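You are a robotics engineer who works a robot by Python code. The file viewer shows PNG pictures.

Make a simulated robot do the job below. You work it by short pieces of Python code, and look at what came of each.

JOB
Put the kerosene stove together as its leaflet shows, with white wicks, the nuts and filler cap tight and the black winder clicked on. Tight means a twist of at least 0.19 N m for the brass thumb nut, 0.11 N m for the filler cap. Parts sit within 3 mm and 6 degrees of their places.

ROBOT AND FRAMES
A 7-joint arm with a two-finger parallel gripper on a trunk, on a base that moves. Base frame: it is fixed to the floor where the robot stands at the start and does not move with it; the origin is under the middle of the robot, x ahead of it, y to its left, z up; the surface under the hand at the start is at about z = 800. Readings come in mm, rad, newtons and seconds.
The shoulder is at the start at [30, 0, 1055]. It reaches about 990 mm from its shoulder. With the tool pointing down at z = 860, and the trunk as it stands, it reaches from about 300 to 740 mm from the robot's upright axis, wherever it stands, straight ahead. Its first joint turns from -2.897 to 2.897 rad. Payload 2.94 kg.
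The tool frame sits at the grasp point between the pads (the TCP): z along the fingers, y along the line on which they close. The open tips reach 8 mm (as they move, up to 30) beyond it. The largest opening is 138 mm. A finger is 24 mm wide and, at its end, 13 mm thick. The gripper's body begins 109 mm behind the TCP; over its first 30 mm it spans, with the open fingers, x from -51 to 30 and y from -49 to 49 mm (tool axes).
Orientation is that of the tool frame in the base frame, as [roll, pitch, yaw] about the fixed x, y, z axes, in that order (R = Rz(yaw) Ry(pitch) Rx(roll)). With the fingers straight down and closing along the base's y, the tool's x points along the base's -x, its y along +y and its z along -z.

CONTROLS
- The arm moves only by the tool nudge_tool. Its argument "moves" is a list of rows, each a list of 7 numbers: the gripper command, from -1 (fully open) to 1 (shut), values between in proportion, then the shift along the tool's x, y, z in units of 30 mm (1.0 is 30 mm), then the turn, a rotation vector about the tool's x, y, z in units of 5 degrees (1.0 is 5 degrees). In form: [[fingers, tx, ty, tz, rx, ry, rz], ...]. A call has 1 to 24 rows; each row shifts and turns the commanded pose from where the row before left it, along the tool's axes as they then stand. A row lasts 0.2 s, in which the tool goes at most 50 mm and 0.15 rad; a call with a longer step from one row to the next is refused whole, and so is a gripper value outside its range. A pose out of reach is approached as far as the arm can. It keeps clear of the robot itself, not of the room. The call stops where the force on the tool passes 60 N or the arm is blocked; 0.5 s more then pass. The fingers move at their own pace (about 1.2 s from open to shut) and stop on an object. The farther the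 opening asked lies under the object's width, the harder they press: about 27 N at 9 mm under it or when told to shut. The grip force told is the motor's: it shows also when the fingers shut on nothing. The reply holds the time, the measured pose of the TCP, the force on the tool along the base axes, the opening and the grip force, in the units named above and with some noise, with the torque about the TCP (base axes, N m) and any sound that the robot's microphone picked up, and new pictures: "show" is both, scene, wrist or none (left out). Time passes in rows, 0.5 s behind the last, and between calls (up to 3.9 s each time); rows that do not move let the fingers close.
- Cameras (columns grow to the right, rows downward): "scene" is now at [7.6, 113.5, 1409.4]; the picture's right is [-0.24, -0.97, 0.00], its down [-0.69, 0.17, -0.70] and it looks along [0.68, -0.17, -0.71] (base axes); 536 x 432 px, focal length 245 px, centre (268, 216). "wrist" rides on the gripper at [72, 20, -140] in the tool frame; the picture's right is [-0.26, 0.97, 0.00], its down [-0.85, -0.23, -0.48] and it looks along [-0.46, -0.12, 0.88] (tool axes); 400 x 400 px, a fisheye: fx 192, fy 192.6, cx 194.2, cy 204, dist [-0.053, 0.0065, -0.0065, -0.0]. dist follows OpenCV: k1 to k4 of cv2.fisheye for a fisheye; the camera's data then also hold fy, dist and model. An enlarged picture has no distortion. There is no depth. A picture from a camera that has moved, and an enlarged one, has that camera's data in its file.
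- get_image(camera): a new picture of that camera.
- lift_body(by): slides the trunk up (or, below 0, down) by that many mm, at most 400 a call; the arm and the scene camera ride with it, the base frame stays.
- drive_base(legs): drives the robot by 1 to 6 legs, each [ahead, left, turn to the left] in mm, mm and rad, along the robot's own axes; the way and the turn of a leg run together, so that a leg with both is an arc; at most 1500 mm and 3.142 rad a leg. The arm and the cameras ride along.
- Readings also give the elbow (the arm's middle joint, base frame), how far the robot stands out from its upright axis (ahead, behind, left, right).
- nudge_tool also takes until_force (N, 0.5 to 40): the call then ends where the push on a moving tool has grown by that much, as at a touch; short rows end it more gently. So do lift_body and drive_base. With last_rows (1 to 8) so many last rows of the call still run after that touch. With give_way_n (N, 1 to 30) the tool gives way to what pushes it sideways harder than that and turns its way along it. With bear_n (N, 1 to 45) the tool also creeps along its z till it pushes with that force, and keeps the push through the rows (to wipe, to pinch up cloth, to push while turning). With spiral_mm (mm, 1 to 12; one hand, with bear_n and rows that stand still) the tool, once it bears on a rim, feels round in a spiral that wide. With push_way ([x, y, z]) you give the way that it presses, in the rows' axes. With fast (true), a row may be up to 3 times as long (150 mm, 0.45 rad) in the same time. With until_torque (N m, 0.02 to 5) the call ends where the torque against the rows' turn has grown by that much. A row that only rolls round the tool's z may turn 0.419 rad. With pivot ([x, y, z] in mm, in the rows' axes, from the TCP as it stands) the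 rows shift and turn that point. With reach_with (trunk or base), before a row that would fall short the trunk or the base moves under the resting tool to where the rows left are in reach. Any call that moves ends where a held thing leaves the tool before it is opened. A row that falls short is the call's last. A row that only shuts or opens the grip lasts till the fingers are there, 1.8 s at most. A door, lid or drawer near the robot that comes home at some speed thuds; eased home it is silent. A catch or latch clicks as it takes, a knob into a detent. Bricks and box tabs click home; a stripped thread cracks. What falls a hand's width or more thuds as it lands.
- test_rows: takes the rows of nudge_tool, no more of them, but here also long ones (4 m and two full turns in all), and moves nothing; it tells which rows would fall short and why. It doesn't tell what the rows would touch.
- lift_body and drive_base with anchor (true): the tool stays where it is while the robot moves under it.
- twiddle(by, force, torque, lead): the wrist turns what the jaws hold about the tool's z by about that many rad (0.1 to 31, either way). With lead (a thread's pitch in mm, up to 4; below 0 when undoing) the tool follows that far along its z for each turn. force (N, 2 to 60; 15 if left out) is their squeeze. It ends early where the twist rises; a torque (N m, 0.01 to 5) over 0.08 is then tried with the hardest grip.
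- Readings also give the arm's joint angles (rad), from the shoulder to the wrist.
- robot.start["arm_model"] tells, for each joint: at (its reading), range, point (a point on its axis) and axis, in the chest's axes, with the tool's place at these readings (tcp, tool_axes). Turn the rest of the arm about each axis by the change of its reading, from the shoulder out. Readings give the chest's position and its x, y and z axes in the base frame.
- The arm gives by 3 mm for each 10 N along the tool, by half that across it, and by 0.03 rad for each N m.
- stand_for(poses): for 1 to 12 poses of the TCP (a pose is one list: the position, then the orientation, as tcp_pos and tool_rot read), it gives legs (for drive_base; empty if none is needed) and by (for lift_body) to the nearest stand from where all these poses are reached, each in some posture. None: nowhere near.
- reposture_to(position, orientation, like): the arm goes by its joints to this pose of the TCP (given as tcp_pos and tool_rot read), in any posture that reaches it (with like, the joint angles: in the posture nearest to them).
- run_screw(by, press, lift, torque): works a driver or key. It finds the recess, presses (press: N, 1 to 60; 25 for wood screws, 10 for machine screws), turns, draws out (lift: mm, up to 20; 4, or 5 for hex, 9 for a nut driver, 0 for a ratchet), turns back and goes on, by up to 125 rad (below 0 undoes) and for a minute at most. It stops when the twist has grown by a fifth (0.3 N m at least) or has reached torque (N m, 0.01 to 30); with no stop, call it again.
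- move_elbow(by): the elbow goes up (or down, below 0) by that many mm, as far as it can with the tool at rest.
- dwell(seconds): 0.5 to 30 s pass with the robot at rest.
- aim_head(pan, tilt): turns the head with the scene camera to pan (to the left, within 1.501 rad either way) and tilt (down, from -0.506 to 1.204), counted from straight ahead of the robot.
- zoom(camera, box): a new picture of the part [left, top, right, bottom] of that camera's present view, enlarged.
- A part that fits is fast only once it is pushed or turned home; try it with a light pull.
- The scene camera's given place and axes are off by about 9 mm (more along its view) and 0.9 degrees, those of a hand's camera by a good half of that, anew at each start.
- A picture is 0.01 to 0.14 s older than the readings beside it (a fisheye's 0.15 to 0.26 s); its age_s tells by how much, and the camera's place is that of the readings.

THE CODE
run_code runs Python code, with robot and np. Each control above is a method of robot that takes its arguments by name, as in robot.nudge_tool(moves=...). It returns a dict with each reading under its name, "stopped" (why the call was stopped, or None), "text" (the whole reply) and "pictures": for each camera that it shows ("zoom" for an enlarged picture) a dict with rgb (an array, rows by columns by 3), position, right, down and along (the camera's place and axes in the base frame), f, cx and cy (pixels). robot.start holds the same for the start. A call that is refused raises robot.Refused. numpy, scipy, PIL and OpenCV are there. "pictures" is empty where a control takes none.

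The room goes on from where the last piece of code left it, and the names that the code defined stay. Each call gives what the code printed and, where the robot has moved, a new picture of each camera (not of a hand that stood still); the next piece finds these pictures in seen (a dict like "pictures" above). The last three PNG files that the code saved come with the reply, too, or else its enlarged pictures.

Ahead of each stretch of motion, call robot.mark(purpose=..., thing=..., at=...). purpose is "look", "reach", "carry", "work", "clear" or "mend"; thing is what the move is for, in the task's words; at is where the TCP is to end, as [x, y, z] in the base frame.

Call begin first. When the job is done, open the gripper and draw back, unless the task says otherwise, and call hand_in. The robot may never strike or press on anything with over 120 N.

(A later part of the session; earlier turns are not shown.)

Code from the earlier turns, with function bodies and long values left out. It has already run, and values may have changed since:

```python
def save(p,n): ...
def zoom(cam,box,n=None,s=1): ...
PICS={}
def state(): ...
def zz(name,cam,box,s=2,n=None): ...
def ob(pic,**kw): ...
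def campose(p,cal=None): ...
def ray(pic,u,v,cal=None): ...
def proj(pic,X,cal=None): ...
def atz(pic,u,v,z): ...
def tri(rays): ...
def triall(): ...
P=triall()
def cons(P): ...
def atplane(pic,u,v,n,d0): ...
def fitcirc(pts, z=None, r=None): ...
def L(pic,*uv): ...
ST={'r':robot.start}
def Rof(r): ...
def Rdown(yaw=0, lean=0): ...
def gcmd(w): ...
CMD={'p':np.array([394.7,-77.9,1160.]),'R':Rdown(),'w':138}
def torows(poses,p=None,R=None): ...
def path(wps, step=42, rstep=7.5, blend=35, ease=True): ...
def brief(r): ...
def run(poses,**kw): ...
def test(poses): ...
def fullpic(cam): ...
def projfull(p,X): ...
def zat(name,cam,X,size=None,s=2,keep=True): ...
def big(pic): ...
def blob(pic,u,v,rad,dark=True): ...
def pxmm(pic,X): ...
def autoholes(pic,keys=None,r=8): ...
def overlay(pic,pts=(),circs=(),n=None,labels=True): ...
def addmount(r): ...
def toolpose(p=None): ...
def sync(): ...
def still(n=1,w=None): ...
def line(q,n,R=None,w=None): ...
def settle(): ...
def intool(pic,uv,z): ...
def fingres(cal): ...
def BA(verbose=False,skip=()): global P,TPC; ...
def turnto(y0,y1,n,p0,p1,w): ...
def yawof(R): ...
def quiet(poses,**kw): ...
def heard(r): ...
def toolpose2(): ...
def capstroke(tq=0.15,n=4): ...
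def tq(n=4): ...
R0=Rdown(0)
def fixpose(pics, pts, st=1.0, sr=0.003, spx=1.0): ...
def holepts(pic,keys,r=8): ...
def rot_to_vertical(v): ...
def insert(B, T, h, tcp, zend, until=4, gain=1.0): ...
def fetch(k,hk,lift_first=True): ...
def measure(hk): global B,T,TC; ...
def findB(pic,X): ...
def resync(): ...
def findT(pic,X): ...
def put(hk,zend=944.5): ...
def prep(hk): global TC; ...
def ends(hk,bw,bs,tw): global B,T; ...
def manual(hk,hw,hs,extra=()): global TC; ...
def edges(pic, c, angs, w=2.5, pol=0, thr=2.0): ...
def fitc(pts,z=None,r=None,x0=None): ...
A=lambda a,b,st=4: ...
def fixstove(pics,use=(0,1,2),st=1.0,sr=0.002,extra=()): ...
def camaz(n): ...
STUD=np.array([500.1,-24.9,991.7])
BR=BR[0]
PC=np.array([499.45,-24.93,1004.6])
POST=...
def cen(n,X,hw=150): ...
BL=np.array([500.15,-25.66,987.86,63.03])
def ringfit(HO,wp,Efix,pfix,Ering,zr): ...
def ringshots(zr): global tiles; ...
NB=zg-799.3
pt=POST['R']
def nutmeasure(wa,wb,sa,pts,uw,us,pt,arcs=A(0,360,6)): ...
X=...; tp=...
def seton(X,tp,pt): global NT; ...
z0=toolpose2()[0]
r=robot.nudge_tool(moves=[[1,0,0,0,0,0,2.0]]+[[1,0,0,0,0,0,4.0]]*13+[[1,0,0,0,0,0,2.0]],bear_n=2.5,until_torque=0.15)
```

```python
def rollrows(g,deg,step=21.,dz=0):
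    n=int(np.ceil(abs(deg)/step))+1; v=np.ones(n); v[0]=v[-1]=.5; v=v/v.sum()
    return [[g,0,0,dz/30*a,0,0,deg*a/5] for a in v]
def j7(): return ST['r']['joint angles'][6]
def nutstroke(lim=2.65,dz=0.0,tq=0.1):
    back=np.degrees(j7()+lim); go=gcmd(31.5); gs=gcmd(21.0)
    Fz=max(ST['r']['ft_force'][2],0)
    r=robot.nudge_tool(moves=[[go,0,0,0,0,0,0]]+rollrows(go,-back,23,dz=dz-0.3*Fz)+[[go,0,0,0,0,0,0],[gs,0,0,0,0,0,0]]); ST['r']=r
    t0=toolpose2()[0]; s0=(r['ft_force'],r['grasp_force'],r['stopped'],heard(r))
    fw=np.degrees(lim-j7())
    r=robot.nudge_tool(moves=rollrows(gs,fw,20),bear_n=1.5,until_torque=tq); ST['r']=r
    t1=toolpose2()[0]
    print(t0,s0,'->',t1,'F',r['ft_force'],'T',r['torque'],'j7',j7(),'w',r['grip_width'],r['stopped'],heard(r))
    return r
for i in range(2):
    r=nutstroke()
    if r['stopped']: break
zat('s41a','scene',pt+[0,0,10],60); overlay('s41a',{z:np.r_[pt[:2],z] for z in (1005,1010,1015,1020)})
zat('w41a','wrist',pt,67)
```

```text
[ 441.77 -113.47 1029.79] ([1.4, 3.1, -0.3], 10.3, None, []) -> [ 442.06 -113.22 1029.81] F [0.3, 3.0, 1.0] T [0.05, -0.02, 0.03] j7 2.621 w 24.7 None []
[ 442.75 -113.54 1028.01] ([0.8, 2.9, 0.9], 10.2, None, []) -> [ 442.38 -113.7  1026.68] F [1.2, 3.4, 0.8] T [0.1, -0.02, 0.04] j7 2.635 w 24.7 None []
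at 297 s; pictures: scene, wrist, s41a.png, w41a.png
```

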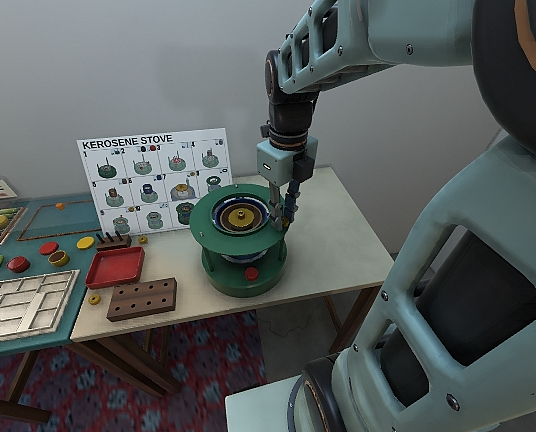

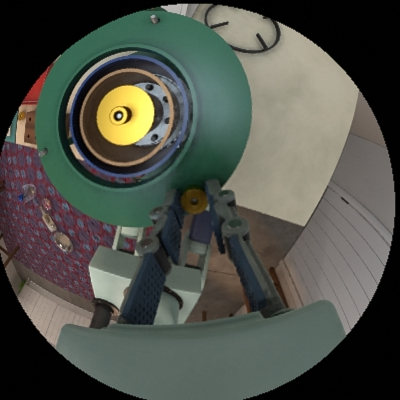

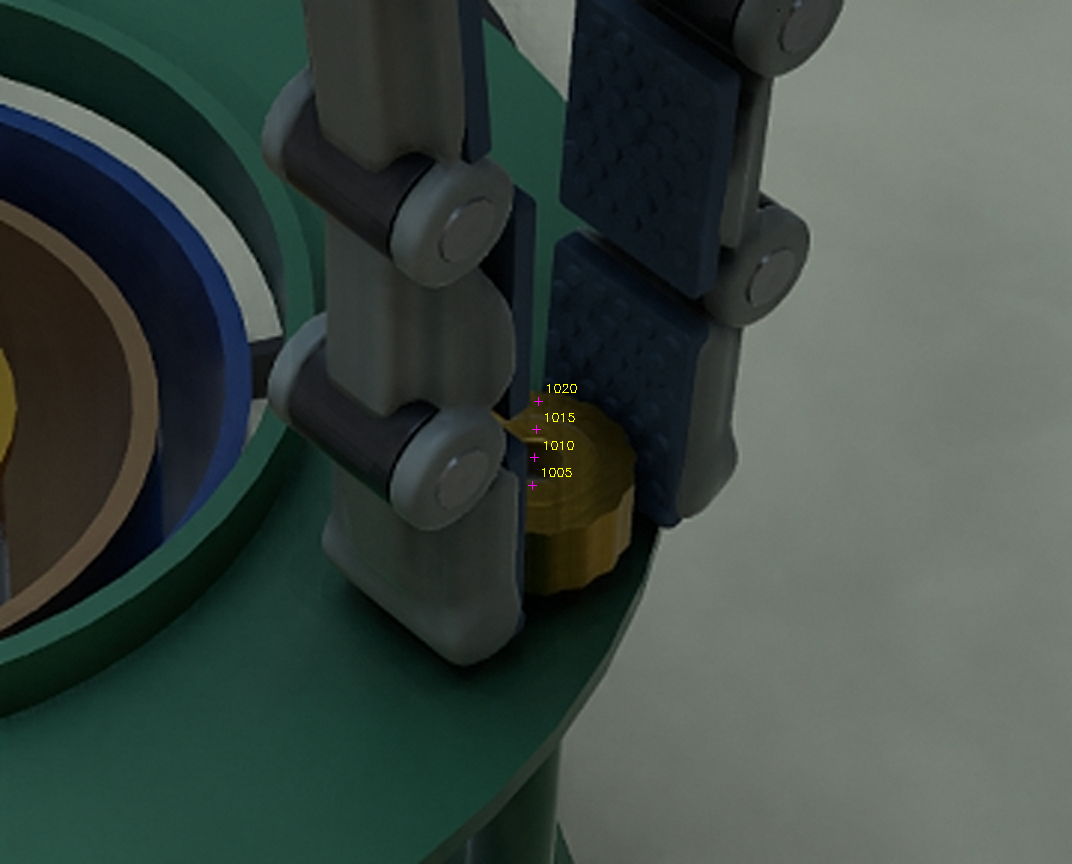

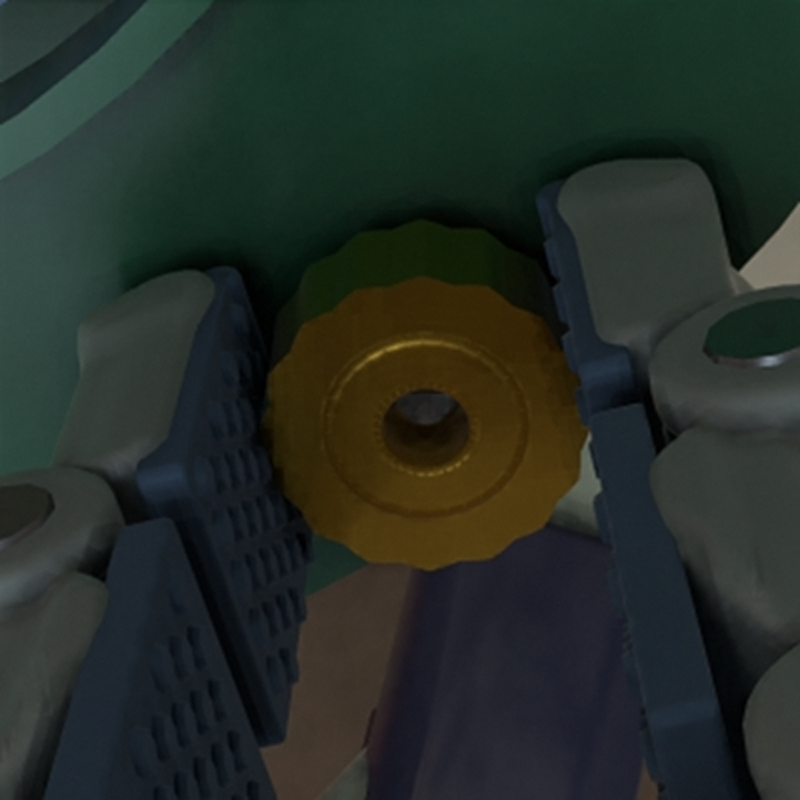

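```python
def nutstroke(lim=2.65,zwant=1028.5,tq=0.1):
    back=np.degrees(j7()+lim); go=gcmd(31.5); gs=gcmd(21.0)
    F=np.array(ST['r']['ft_force']); tp,tR=toolpose2()
    up=np.clip(zwant-tp[2],-1,2.5)+0.3*max(F[2],0)
    sh=tR.T@np.r_[np.clip(F[:2]*0.12,-.6,.6)*(np.abs(F[:2])>1.5),up]/30
    r=robot.nudge_tool(moves=[[go,0,0,0,0,0,0],[go,*map(float,sh),0,0,-2.0]]+rollrows(go,-back+10,23)+[[go,0,0,0,0,0,0],[gs,0,0,0,0,0,0]]); ST['r']=r
    t0=toolpose2()[0]; s0=(r['ft_force'],r['grasp_force'],r['stopped'],heard(r))
    fw=np.degrees(lim-j7())
    r=robot.nudge_tool(moves=rollrows(gs,fw,20,dz=0.85),until_torque=tq); ST['r']=r
    t1=toolpose2()[0]
    print(t0,s0,'->',t1,'F',r['ft_force'],'T',r['torque'],'j7',j7(),'w',r['grip_width'],r['stopped'],heard(r))
    return r
for i in range(5):
    r=nutstroke(zwant=1028-0.4*i)
    if r['stopped'] or r['torque'][2]>0.1: break
zat('s41a','scene',pt+[0,0,10],60); overlay('s41a',{z:np.r_[pt[:2],z] for z in (1005,1010,1015,1020)})
zat('w41a','wrist',pt,67)
```

```text
[ 441.8  -113.14 1028.  ] ([1.3, 2.7, -0.8], 10.3, None, []) -> [ 442.58 -113.06 1027.64] F [-0.3, 3.4, 0.7] T [0.14, 0.0, 0.01] j7 2.632 w 24.7 None []
[ 442.54 -113.99 1026.46] ([0.7, -0.6, 0.6], 10.4, None, []) -> [ 441.96 -112.66 1026.01] F [0.5, 0.0, 0.9] T [-0.03, -0.03, -0.03] j7 2.086 w 24.7 stopped in row 17: the torque grew by the amount asked; the commanded pose is now the measured one []
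at 314 s; pictures: scene, wrist, s41a.png, w41a.png
```

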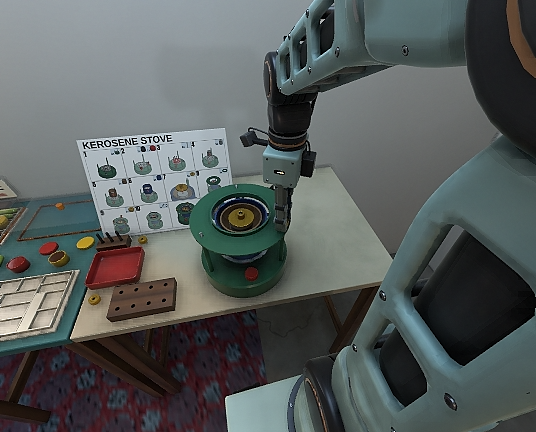

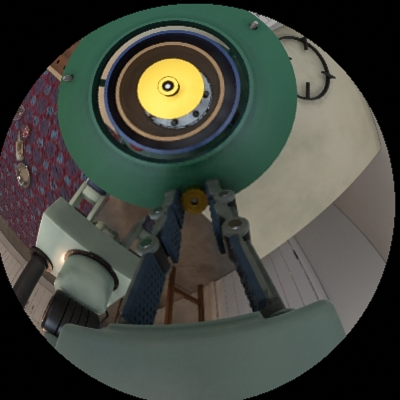

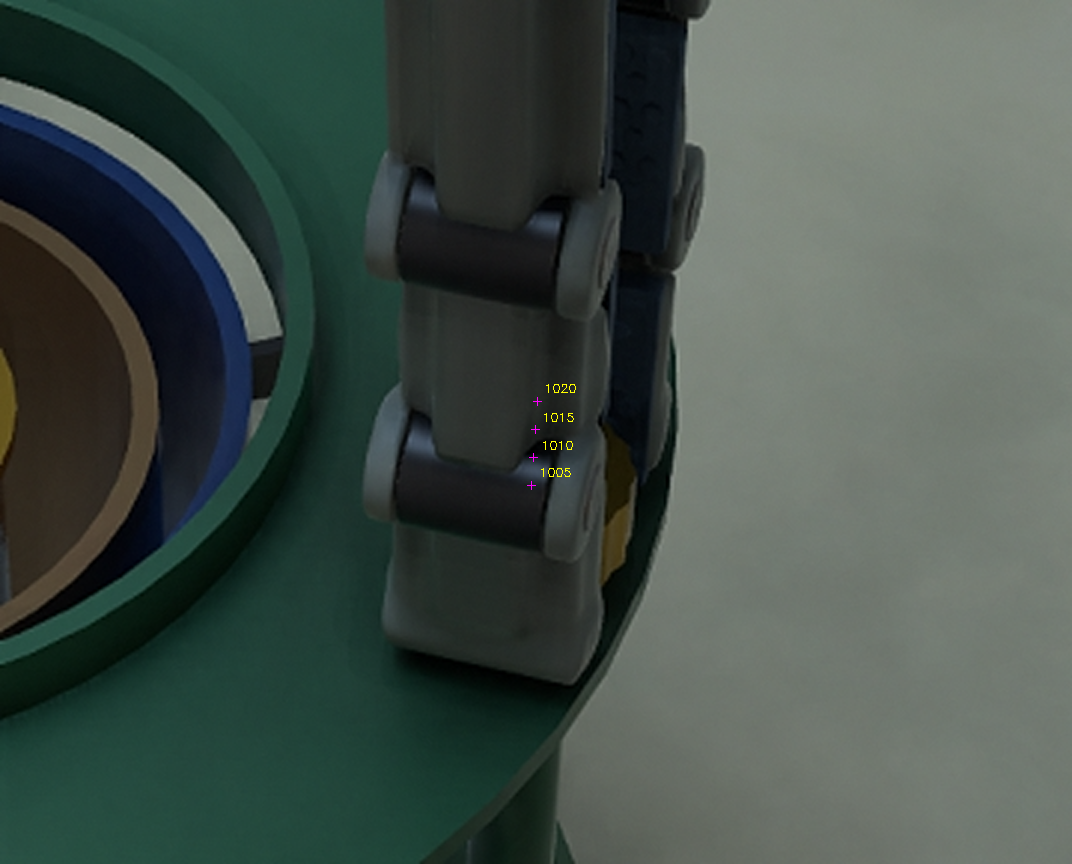

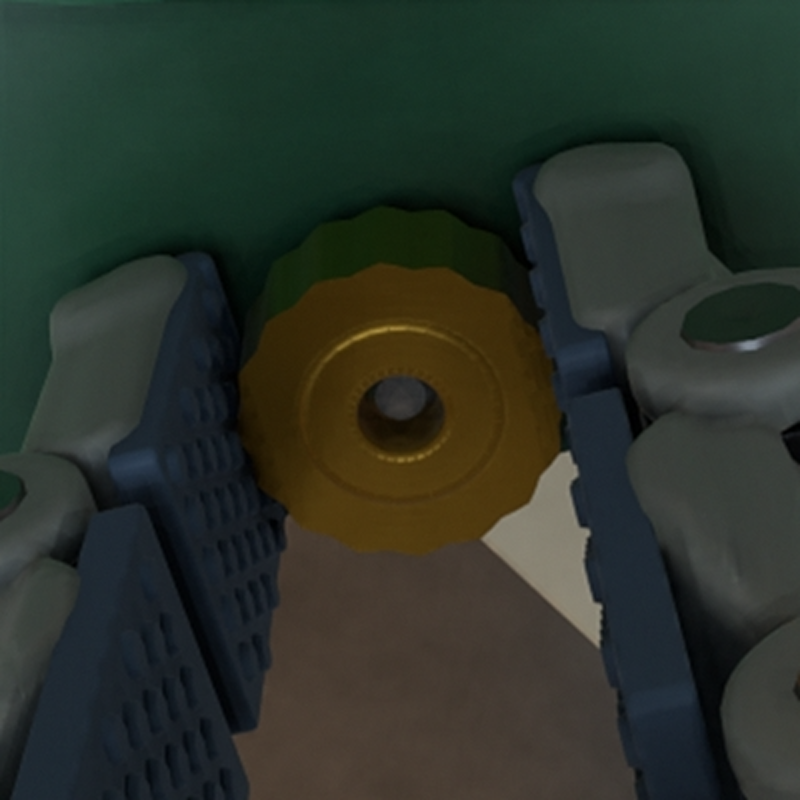

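```python
def tighten(tq=0.26,step=1.5,n=16):
    r=robot.nudge_tool(moves=[[1,0,0,0,0,0,0]]*2); ST['r']=r; j0=j7(); print('T0',r['torque'],'gf',r['grasp_force'],j0)
    r=robot.nudge_tool(moves=[[1,0,0,0,0,0,step/5]]*n,until_torque=tq); ST['r']=r
    print('turned',np.degrees(j7()-j0),'T',r['torque'],'F',r['ft_force'],r['stopped'],heard(r)); return r
zat('w42a','wrist',pt,67)
r=tighten()
zat('w42b','wrist',pt,67)
zat('s42a','scene',PC,125); overlay('s42a',POST,[[*PC[:2],992,119.9]])
```

```text
T0 [-0.02, -0.02, -0.03] gf 26.2 2.086
turned 11.401860123103399 T [-0.03, -0.01, -0.03] F [-1.0, -0.1, -0.8] stopped in row 9: the torque grew by the amount asked; the commanded pose is now the measured one []
at 319 s; pictures: scene, wrist, w42a.png, w42b.png, s42a.png
```

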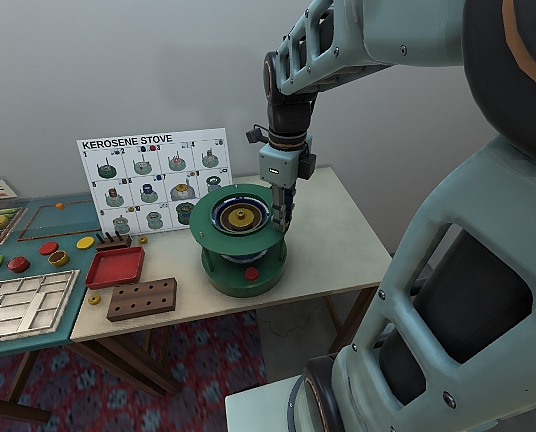

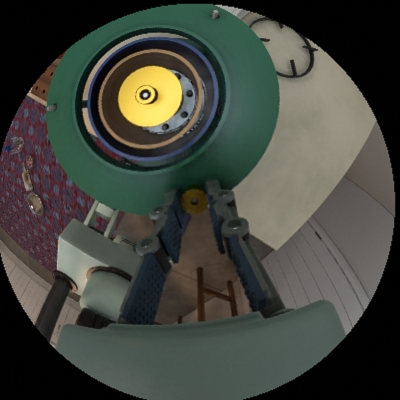

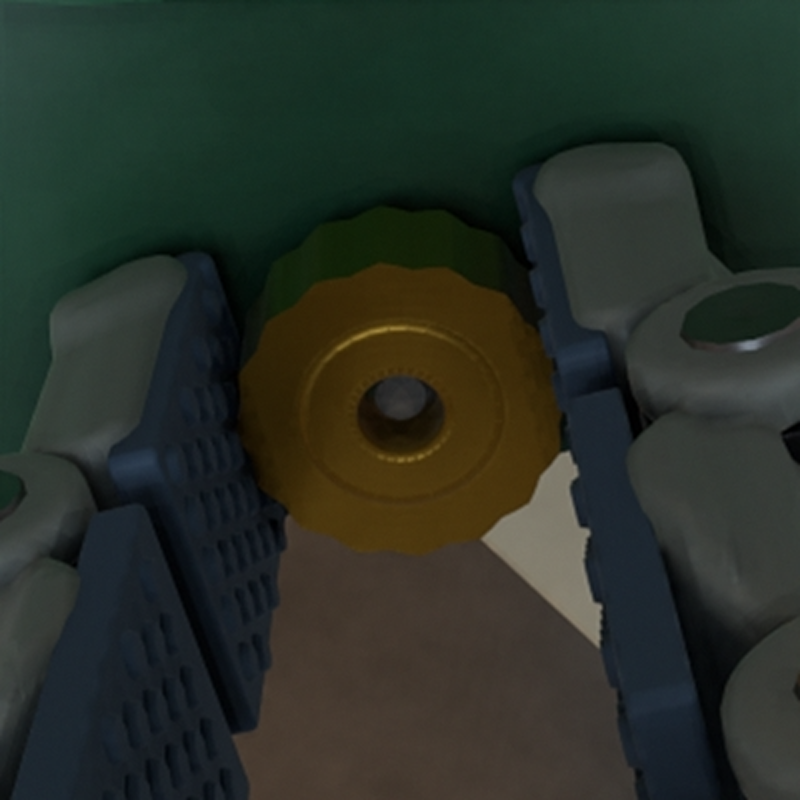

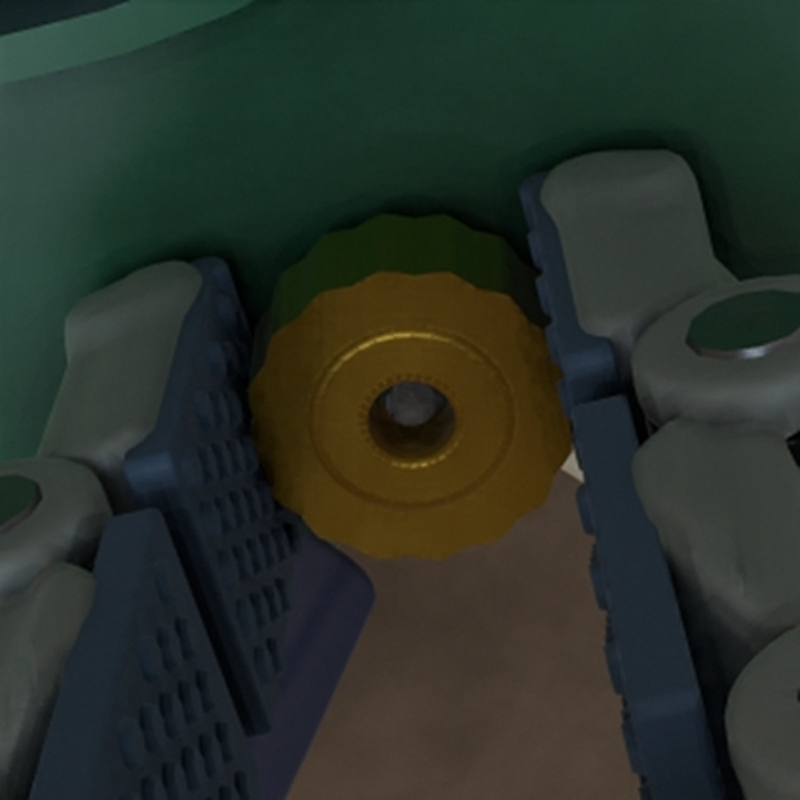

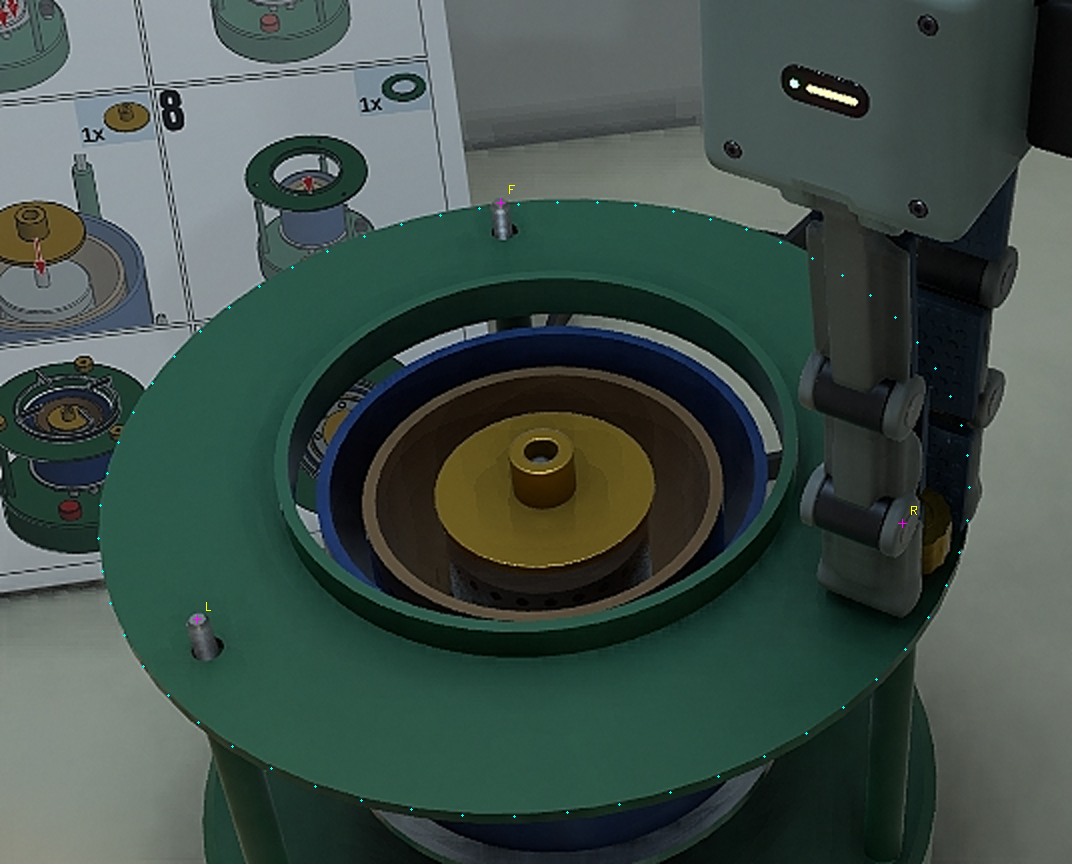

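```python
j0=j7()
r=robot.nudge_tool(moves=[[1,0,0,0,0,0,0.15]]*12,until_torque=0.27); ST['r']=r
print('turned',np.degrees(j7()-j0),'T',r['torque'],'F',r['ft_force'],r['stopped'],heard(r))
zat('w42c','wrist',pt,67)
```

```text
turned 0.6875493541569885 T [0.03, -0.03, -0.07] F [-0.2, -0.8, -0.2] stopped in row 3: the torque grew by the amount asked; the commanded pose is now the measured one []
at 320 s; pictures: scene, wrist, w42c.png
```

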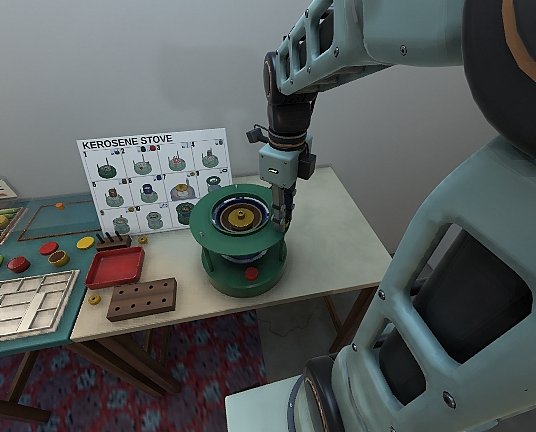

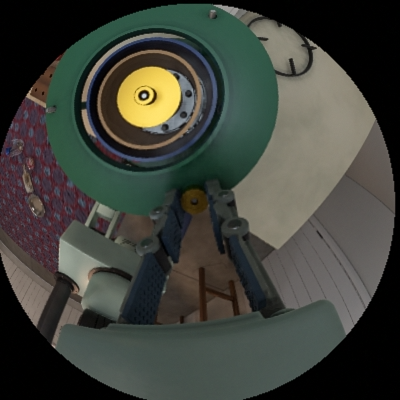

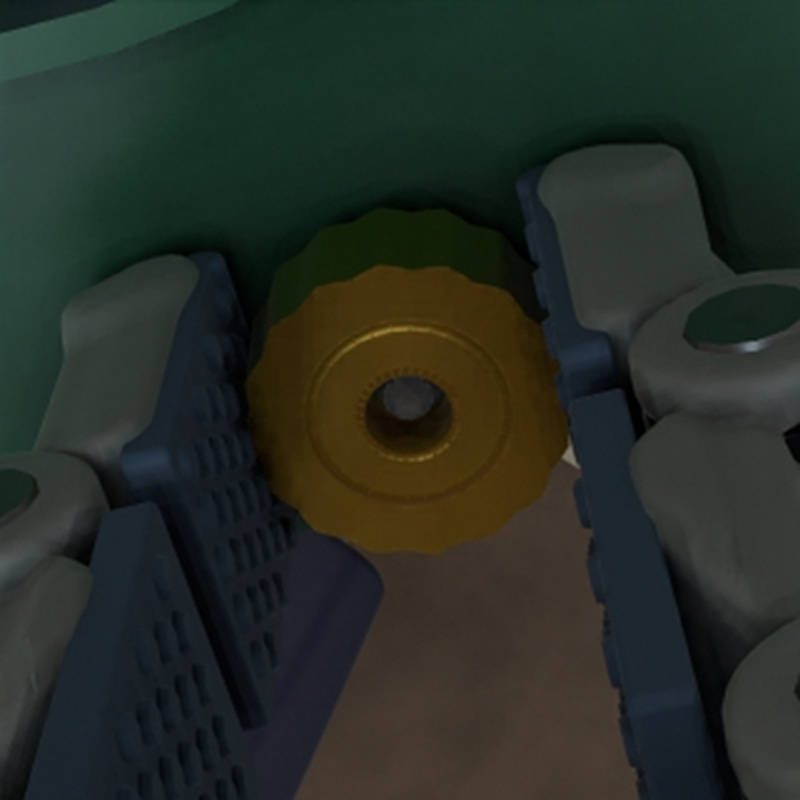

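```python
def yawpath(wps,**kw):
    # wps: (pos,yaw,width) ; splits big turns so that the hand goes the way asked
    out=[];p=CMD['p'];y=CMD['yaw'];w=CMD['w']
    for q,y1,w1 in wps:
        q=np.asarray(q,float);w1=w if w1 is None else w1
        n=int(abs(y1-y)//150)+1
        for i in range(n): t=(i+1)/n; out.append((p+(q-p)*t,Rdown(y+(y1-y)*t),w+(w1-w)*t))
        p,y,w=q,y1,w1
    CMD['yaw']=y
    return path(out,**kw)
def leave(thing,w=32):
    tp,tR=toolpose2(); CMD.update(p=tp.copy(),R=tR,w=0,yaw=yawof(tR))
    robot.mark(purpose='clear',thing=thing,at=list(tp+[0,0,35]))
    run([(tp,tR,w)]); return tp
p=leave('brass thumb nut'); y=CMD['yaw']; print(y)
n=P['nutL']
robot.mark(purpose='reach',thing='brass thumb nut',at=[n[0],n[1],833])
ps=yawpath([(p+[0,0,35],y+2,32),([455,200,1058],-35,37),([n[0],n[1],960],0,37),([n[0],n[1],868],0,37)],blend=30,rstep=8.3)
test(ps); run(ps); settle()
zat('w43a','wrist',n,110); overlay('w43a',P)
zat('s43a','scene',n,70); overlay('s43a',P)
zat('s43b','scene',POST['R'],40)
```

```text
t 320.4 tcp [ 442.1 -112.6 1026.3] err [-0.18  0.26  0.12] roterr [-0.   -0.07 -0.07] F [-0.5, 0.1, 0.2] T [0.01, -0.02, 0.0] w 32.1 gf 0.1 stop None
  | mean force: [-0.03, 0.15, 0.09] | joints allow a turn about the tool's z of: [0.698, -5.236]
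-132.83030365773112
21 rows every row is in reach
t 326.0 tcp [467.3 370.1 864.4] err [-1.83 -1.51 -3.6 ] roterr [0.03 0.17 0.43] F [0.2, -0.7, -0.3] T [-0.01, 0.0, 0.0] w 36.7 gf 0.0 stop None
  | joints allow a turn about the tool's z of: [2.618, -4.363]
at [466.66 371.47 865.38] rot [0.05 0.13 0.38] F [0.8, -1.0, 0.3] T [0.0, -0.04, 0.0] w 36.7
at 327 s; pictures: scene, wrist, w43a.png, s43a.png, s43b.png
```

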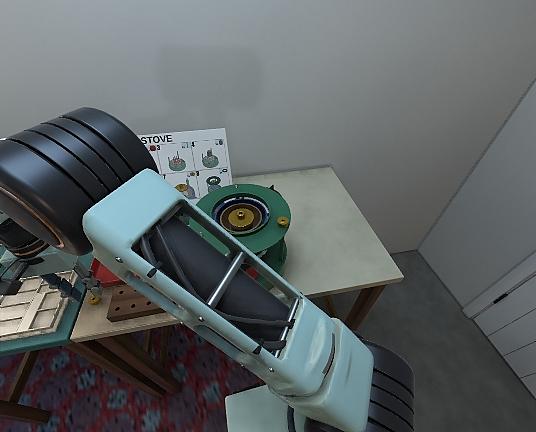

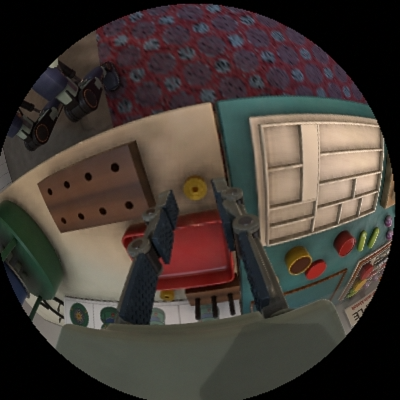

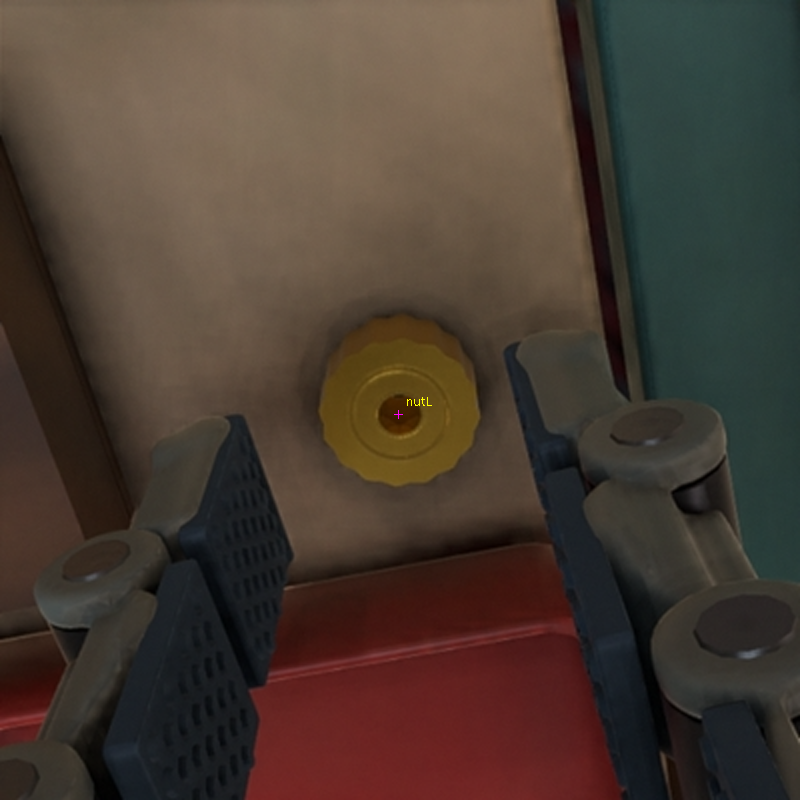

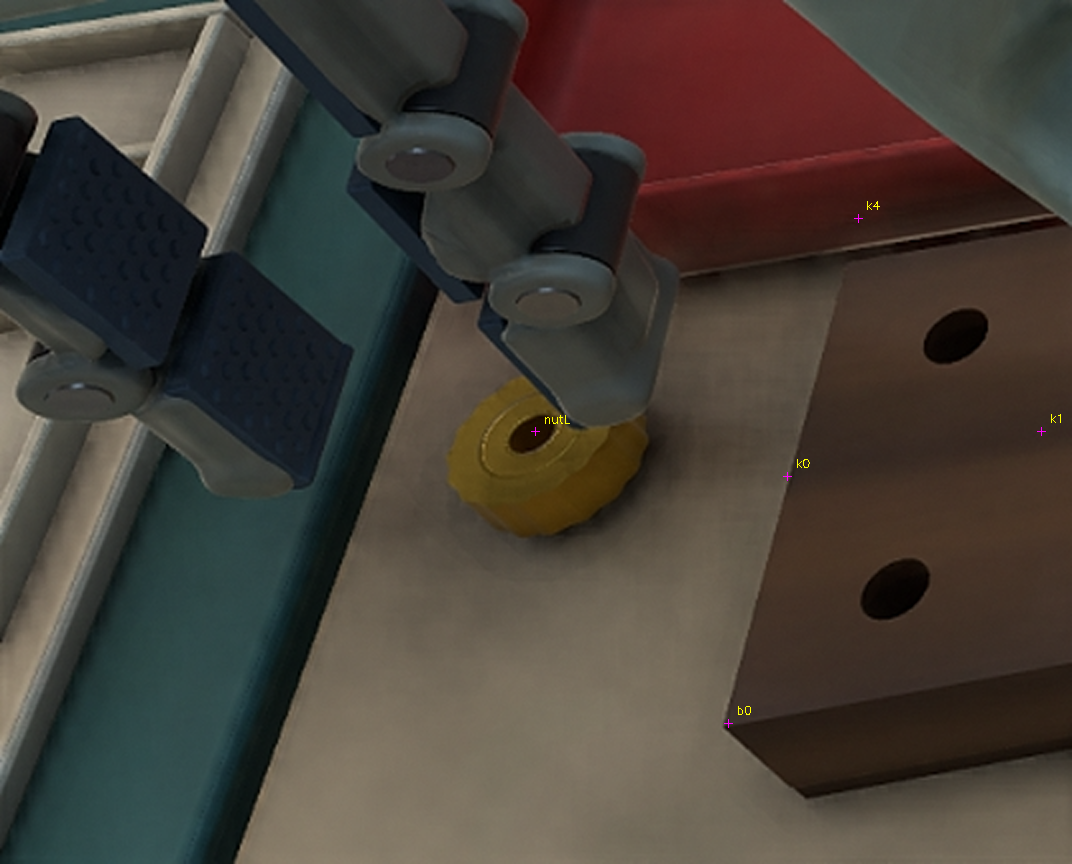

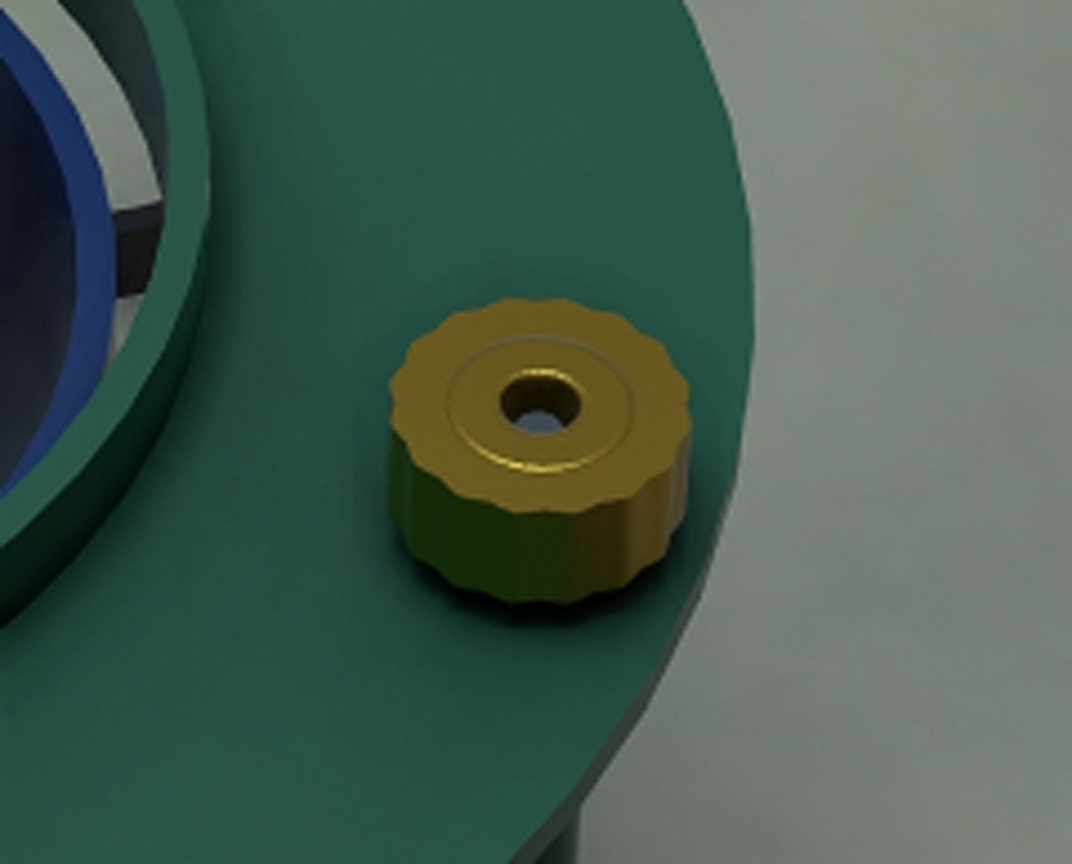

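```python
def zonaxis(pic,uv,xy):
    c,d=ray(pic,*uv); t=((np.asarray(xy)-c[:2])@d[:2])/(d[:2]@d[:2]); return c+t*d
print('nutR top',zonaxis('s43b',(540,403),POST['R'][:2]),'ring hole',zonaxis('s38a',(902,554),POST['R'][:2]),zonaxis('s38a',(207,649),POST['L'][:2]))
print('loose nut',tri([ray('w43a',400,415),ray('s43a',533,433)]),'block foot',zonaxis('s43a',(807,797),atz('s43a',726,727,825.2)[:2]))
X=atz('w43a',400,415,813.0); print(X)
sync(); CMD['yaw']=0
q=np.r_[X[:2],833.0]
run(path([(q,R0,35)],step=16)); settle()
zat('w44a','wrist',X,67)
tp,tR=toolpose(); overlay('w44a',dict(axis=np.r_[tp[:2],813]))
```

```text
nutR top [ 442.03 -113.22 1008.04] ring hole [ 441.9  -113.58  992.78] [451.89  68.54 992.86]
loose nut (array([469.26, 372.  , 812.85]), [np.float64(0.27430662029718034), np.float64(0.2743066202972976)]) block foot [401.61 323.32 797.92]
[469.48 371.93 813.  ]
t 327.7 tcp [469.3 373.  833.4] err [-0.18  1.07  0.4 ] roterr [-0.15 -0.11 -0.09] F [0.5, -0.4, -0.2] T [0.01, 0.02, 0.02] w 34.7 gf 0.0 stop None
  | joints allow a turn about the tool's z of: [2.618, -4.363]
at [468.63 371.91 834.35] rot [-0.13 -0.2  -0.13] F [-0.1, 0.4, 0.3] T [0.0, 0.01, -0.02] w 34.7
at 328 s; pictures: scene, wrist, w44a.png
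```

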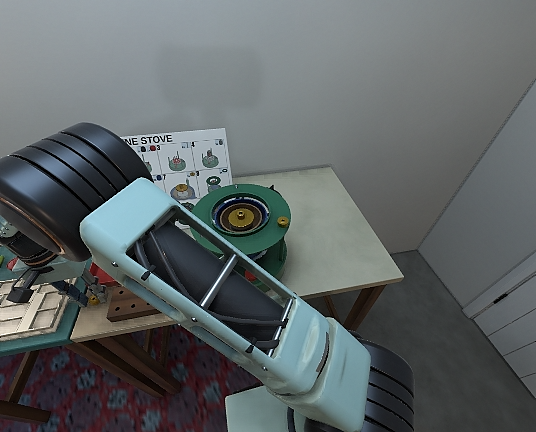

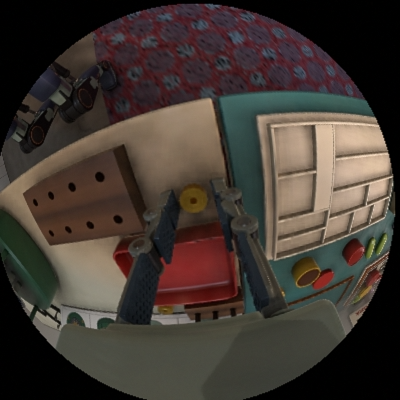

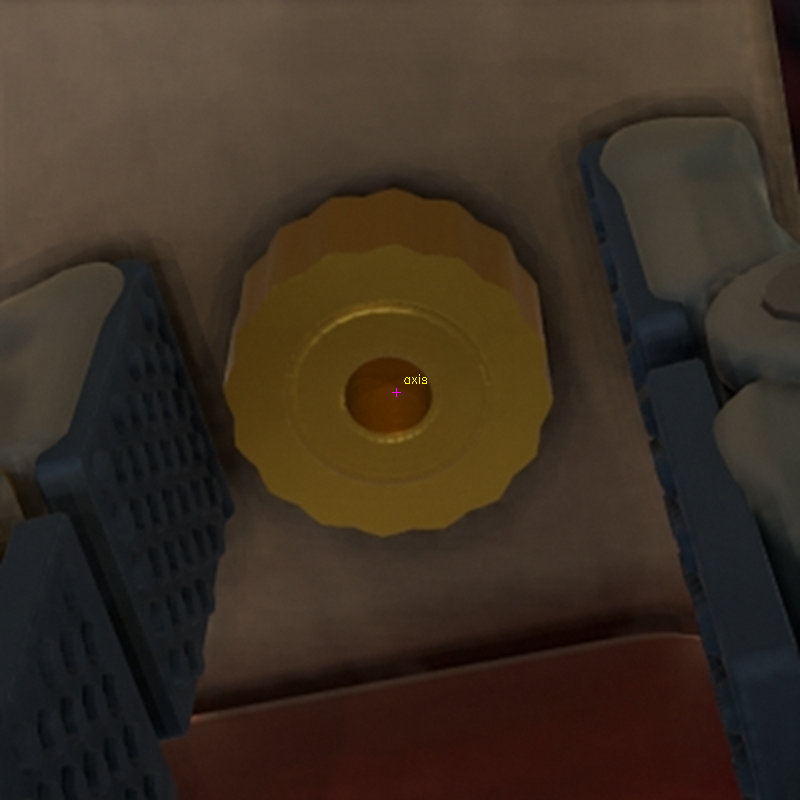

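```python
r=run(still(1,0)); zg=toolpose2()[0][2]; NB=zg-799.3; print(NB)
pt=POST['L']
robot.mark(purpose='carry',thing='brass thumb nut',at=[pt[0],pt[1],1031])
CMD['p']=toolpose2()[0]
tg=np.r_[pt[:2],pt[2]+NB+9]
ps=yawpath([(CMD['p']+[-3,-3,70],8,None),([455,190,1070],125,None),(tg+[0,3,18],160,None),(tg,165,None)],blend=35,rstep=8.3)
test(ps)
if r['grip_width']>20:
    r=run(ps); print(r['joint angles']); settle()
    zat('w45a','wrist',pt+[0,0,15],67); zat('w45b','wrist',PC,130); zat('s45a','scene',pt+[0,0,10],60)
    overlay('w45a',POST); overlay('w45b',dict(s=STUD,**POST),[BR,BL]); overlay('s45a',POST)
```

```text
t 329.0 tcp [469.3 373.1 833.7] err [-0.18  1.17  0.7 ] roterr [-0.03 -0.11 -0.09] F [0.7, -0.6, 0.6] T [0.02, -0.02, -0.02] w 25.0 gf 27.0 stop None
  | mean force: [0.31, -0.1, -0.09] | joints allow a turn about the tool's z of: [2.618, -4.363]
34.77363857681303
22 rows every row is in reach
t 333.9 tcp [ 449.7   68.2 1048.2] err [-2.15 -0.57 -0.17] roterr [-0.28 -0.04 -0.36] F [-0.2, 0.6, 0.2] T [0.03, -0.03, -0.01] w 25.0 gf 27.2 stop None
  | joints allow a turn about the tool's z of: [5.411, -0.524]
[-0.129, 0.051, 0.34, 1.885, -0.023, 1.211, -2.396]
at [ 450.88   68.5  1047.67] rot [-0.22  0.05 -0.53] F [-0.2, 0.1, 0.2] T [-0.01, 0.0, -0.01] w 25.0
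at 334 s; pictures: scene, wrist, w45a.png, w45b.png, s45a.png
```

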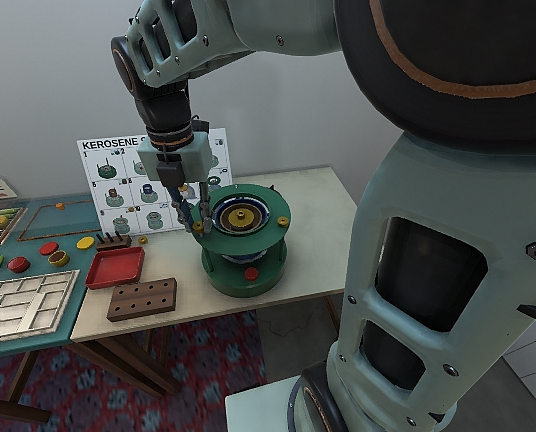

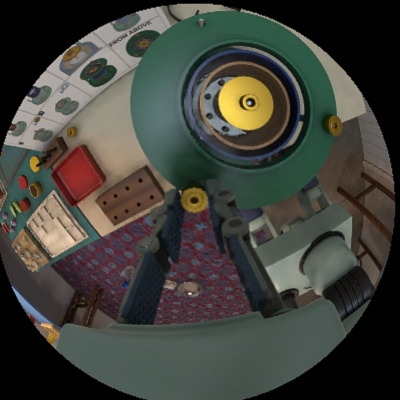

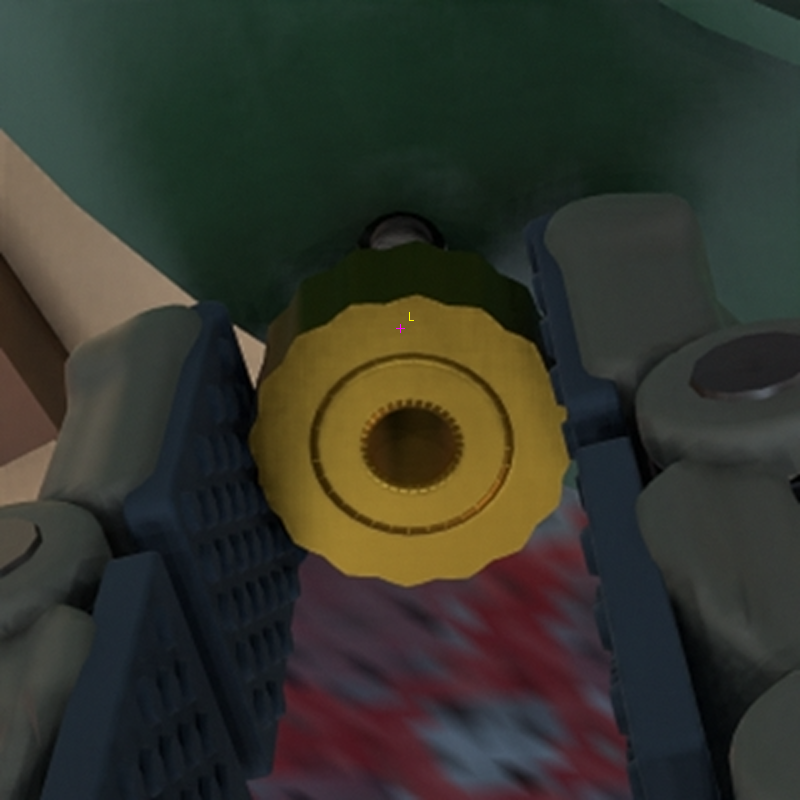

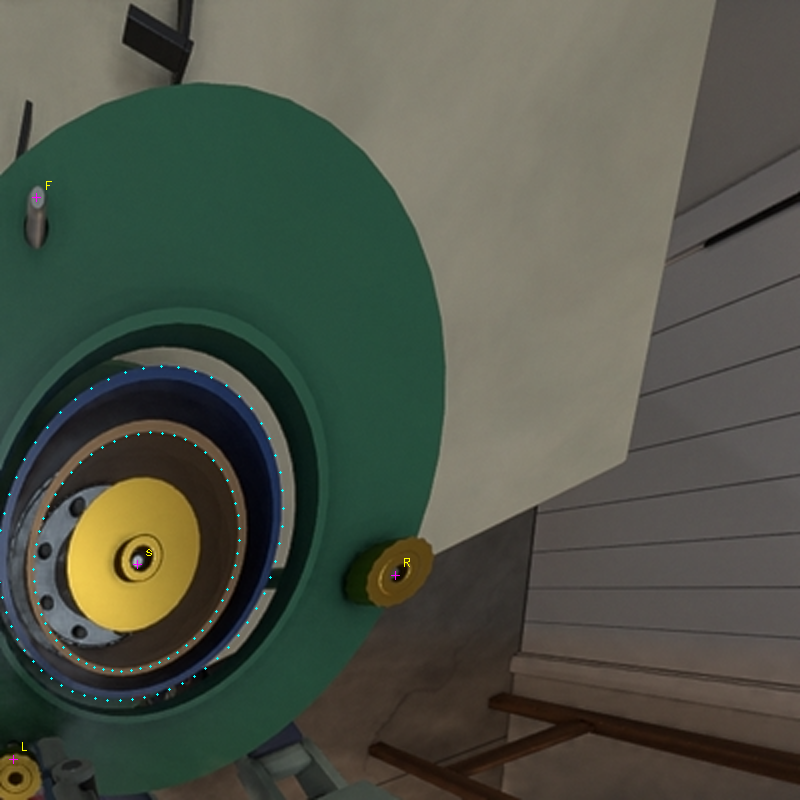

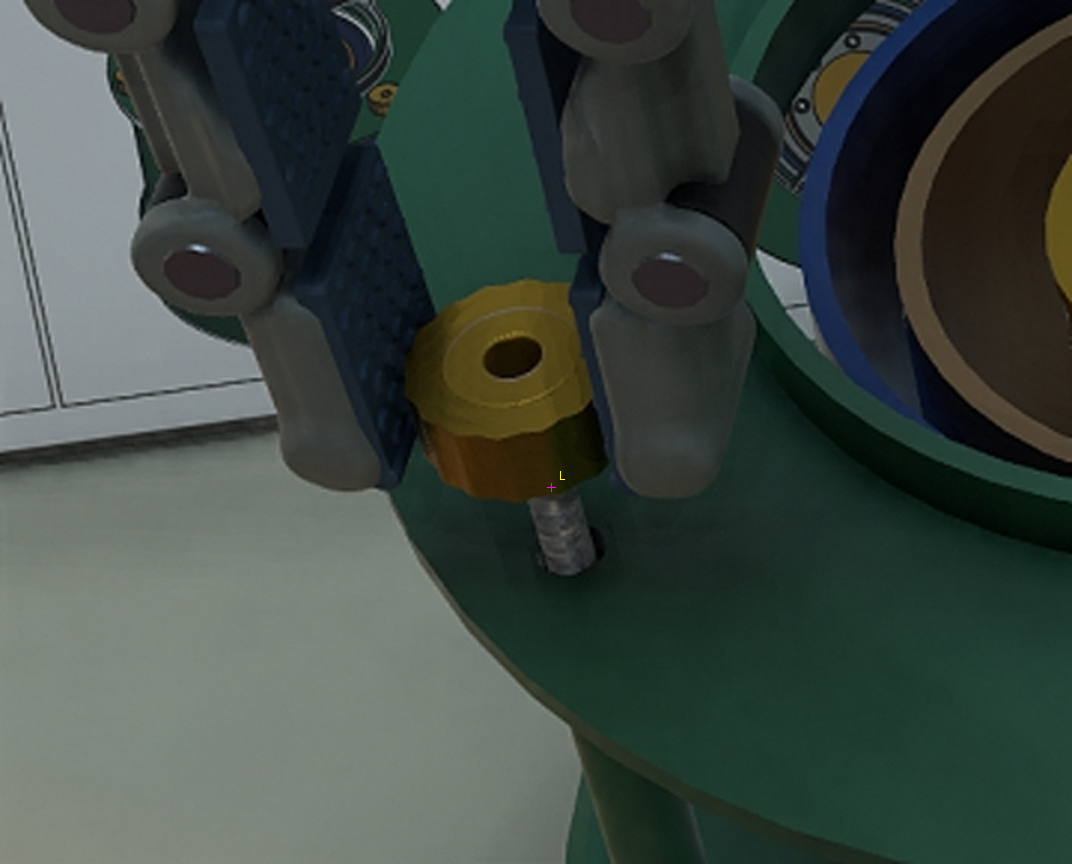

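```python
NUTTOP=lambda k: np.r_[POST[k][:2],1008.0]
X,tp=nutmeasure('w45a','w45b','s45a',[(POST['F'],(37,197)),(NUTTOP('R'),(400,571)),(STUD,(138,560))],(412,446),(512,356),pt)
if np.abs((X-pt)[:2]).max()<3:
    r=seton(X,tp,pt); zt=toolpose2()[0][2]-NT
    if 1010<zt<1014:
        robot.mark(purpose='work',thing='brass thumb nut',at=[pt[0],pt[1],1027])
        r=robot.nudge_tool(moves=rollrows(1,np.degrees(2.65-j7()),20),bear_n=2.5,until_torque=0.15); ST['r']=r; brief(r); print(toolpose2()[0],j7())
zat('s46a','scene',pt+[0,0,10],60); overlay('s46a',{z:np.r_[pt[:2],z] for z in (1005,1010,1015,1020)})
```

```text
fix w45a [-0.65  0.95  1.97] [ 0.01  0.03 -0.05] res 0.7 3
fix w45a [-0.58  1.73  1.74] [-0.24  0.   -0.09] in 60 68
tri [ 450.9    68.84 1028.89] [np.float64(0.158864329525291), np.float64(0.1588643295253667)] tool [ 0.73  0.56 20.38] off [-0.95  0.07 24.29]
wrist only [-1.45  0.51 23.18] [ 0.14  0.25 21.48]
t 336.8 tcp [ 452.6   67.2 1031.3] err [ 1.29 -2.47  1.83] roterr [-0.36  0.1  -0.47] F [0.2, -0.5, -0.3] T [-0.05, 0.05, 0.02] w 25.0 gf 27.1 stop stopped in row 10: the force on the tool changed by as much as was asked; the commanded pose now lies on the row's line, as far along as the tool got
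  | joints allow a turn about the tool's z of: [5.411, -0.524] | stopped in row 10: the force on the tool changed by as much as was asked; the commanded pose now lies on the row's line, as far along as the tool got
nut top 1011.4408699887313 [ 452.09   67.83 1031.81]
t 340.4 tcp [ 452.    68.7 1030.3] err [-0.6  1.5 -1. ] roterr [ 0.41  0.15 71.45] F [-3.4, 1.0, 2.1] T [0.03, 0.04, 0.0] w 25.0 gf 26.8 stop None
  | joints allow a turn about the tool's z of: [0.349, -5.585]
[ 452.26   68.18 1030.6 ] 2.625
at 340 s; pictures: scene, wrist, s46a.png
```

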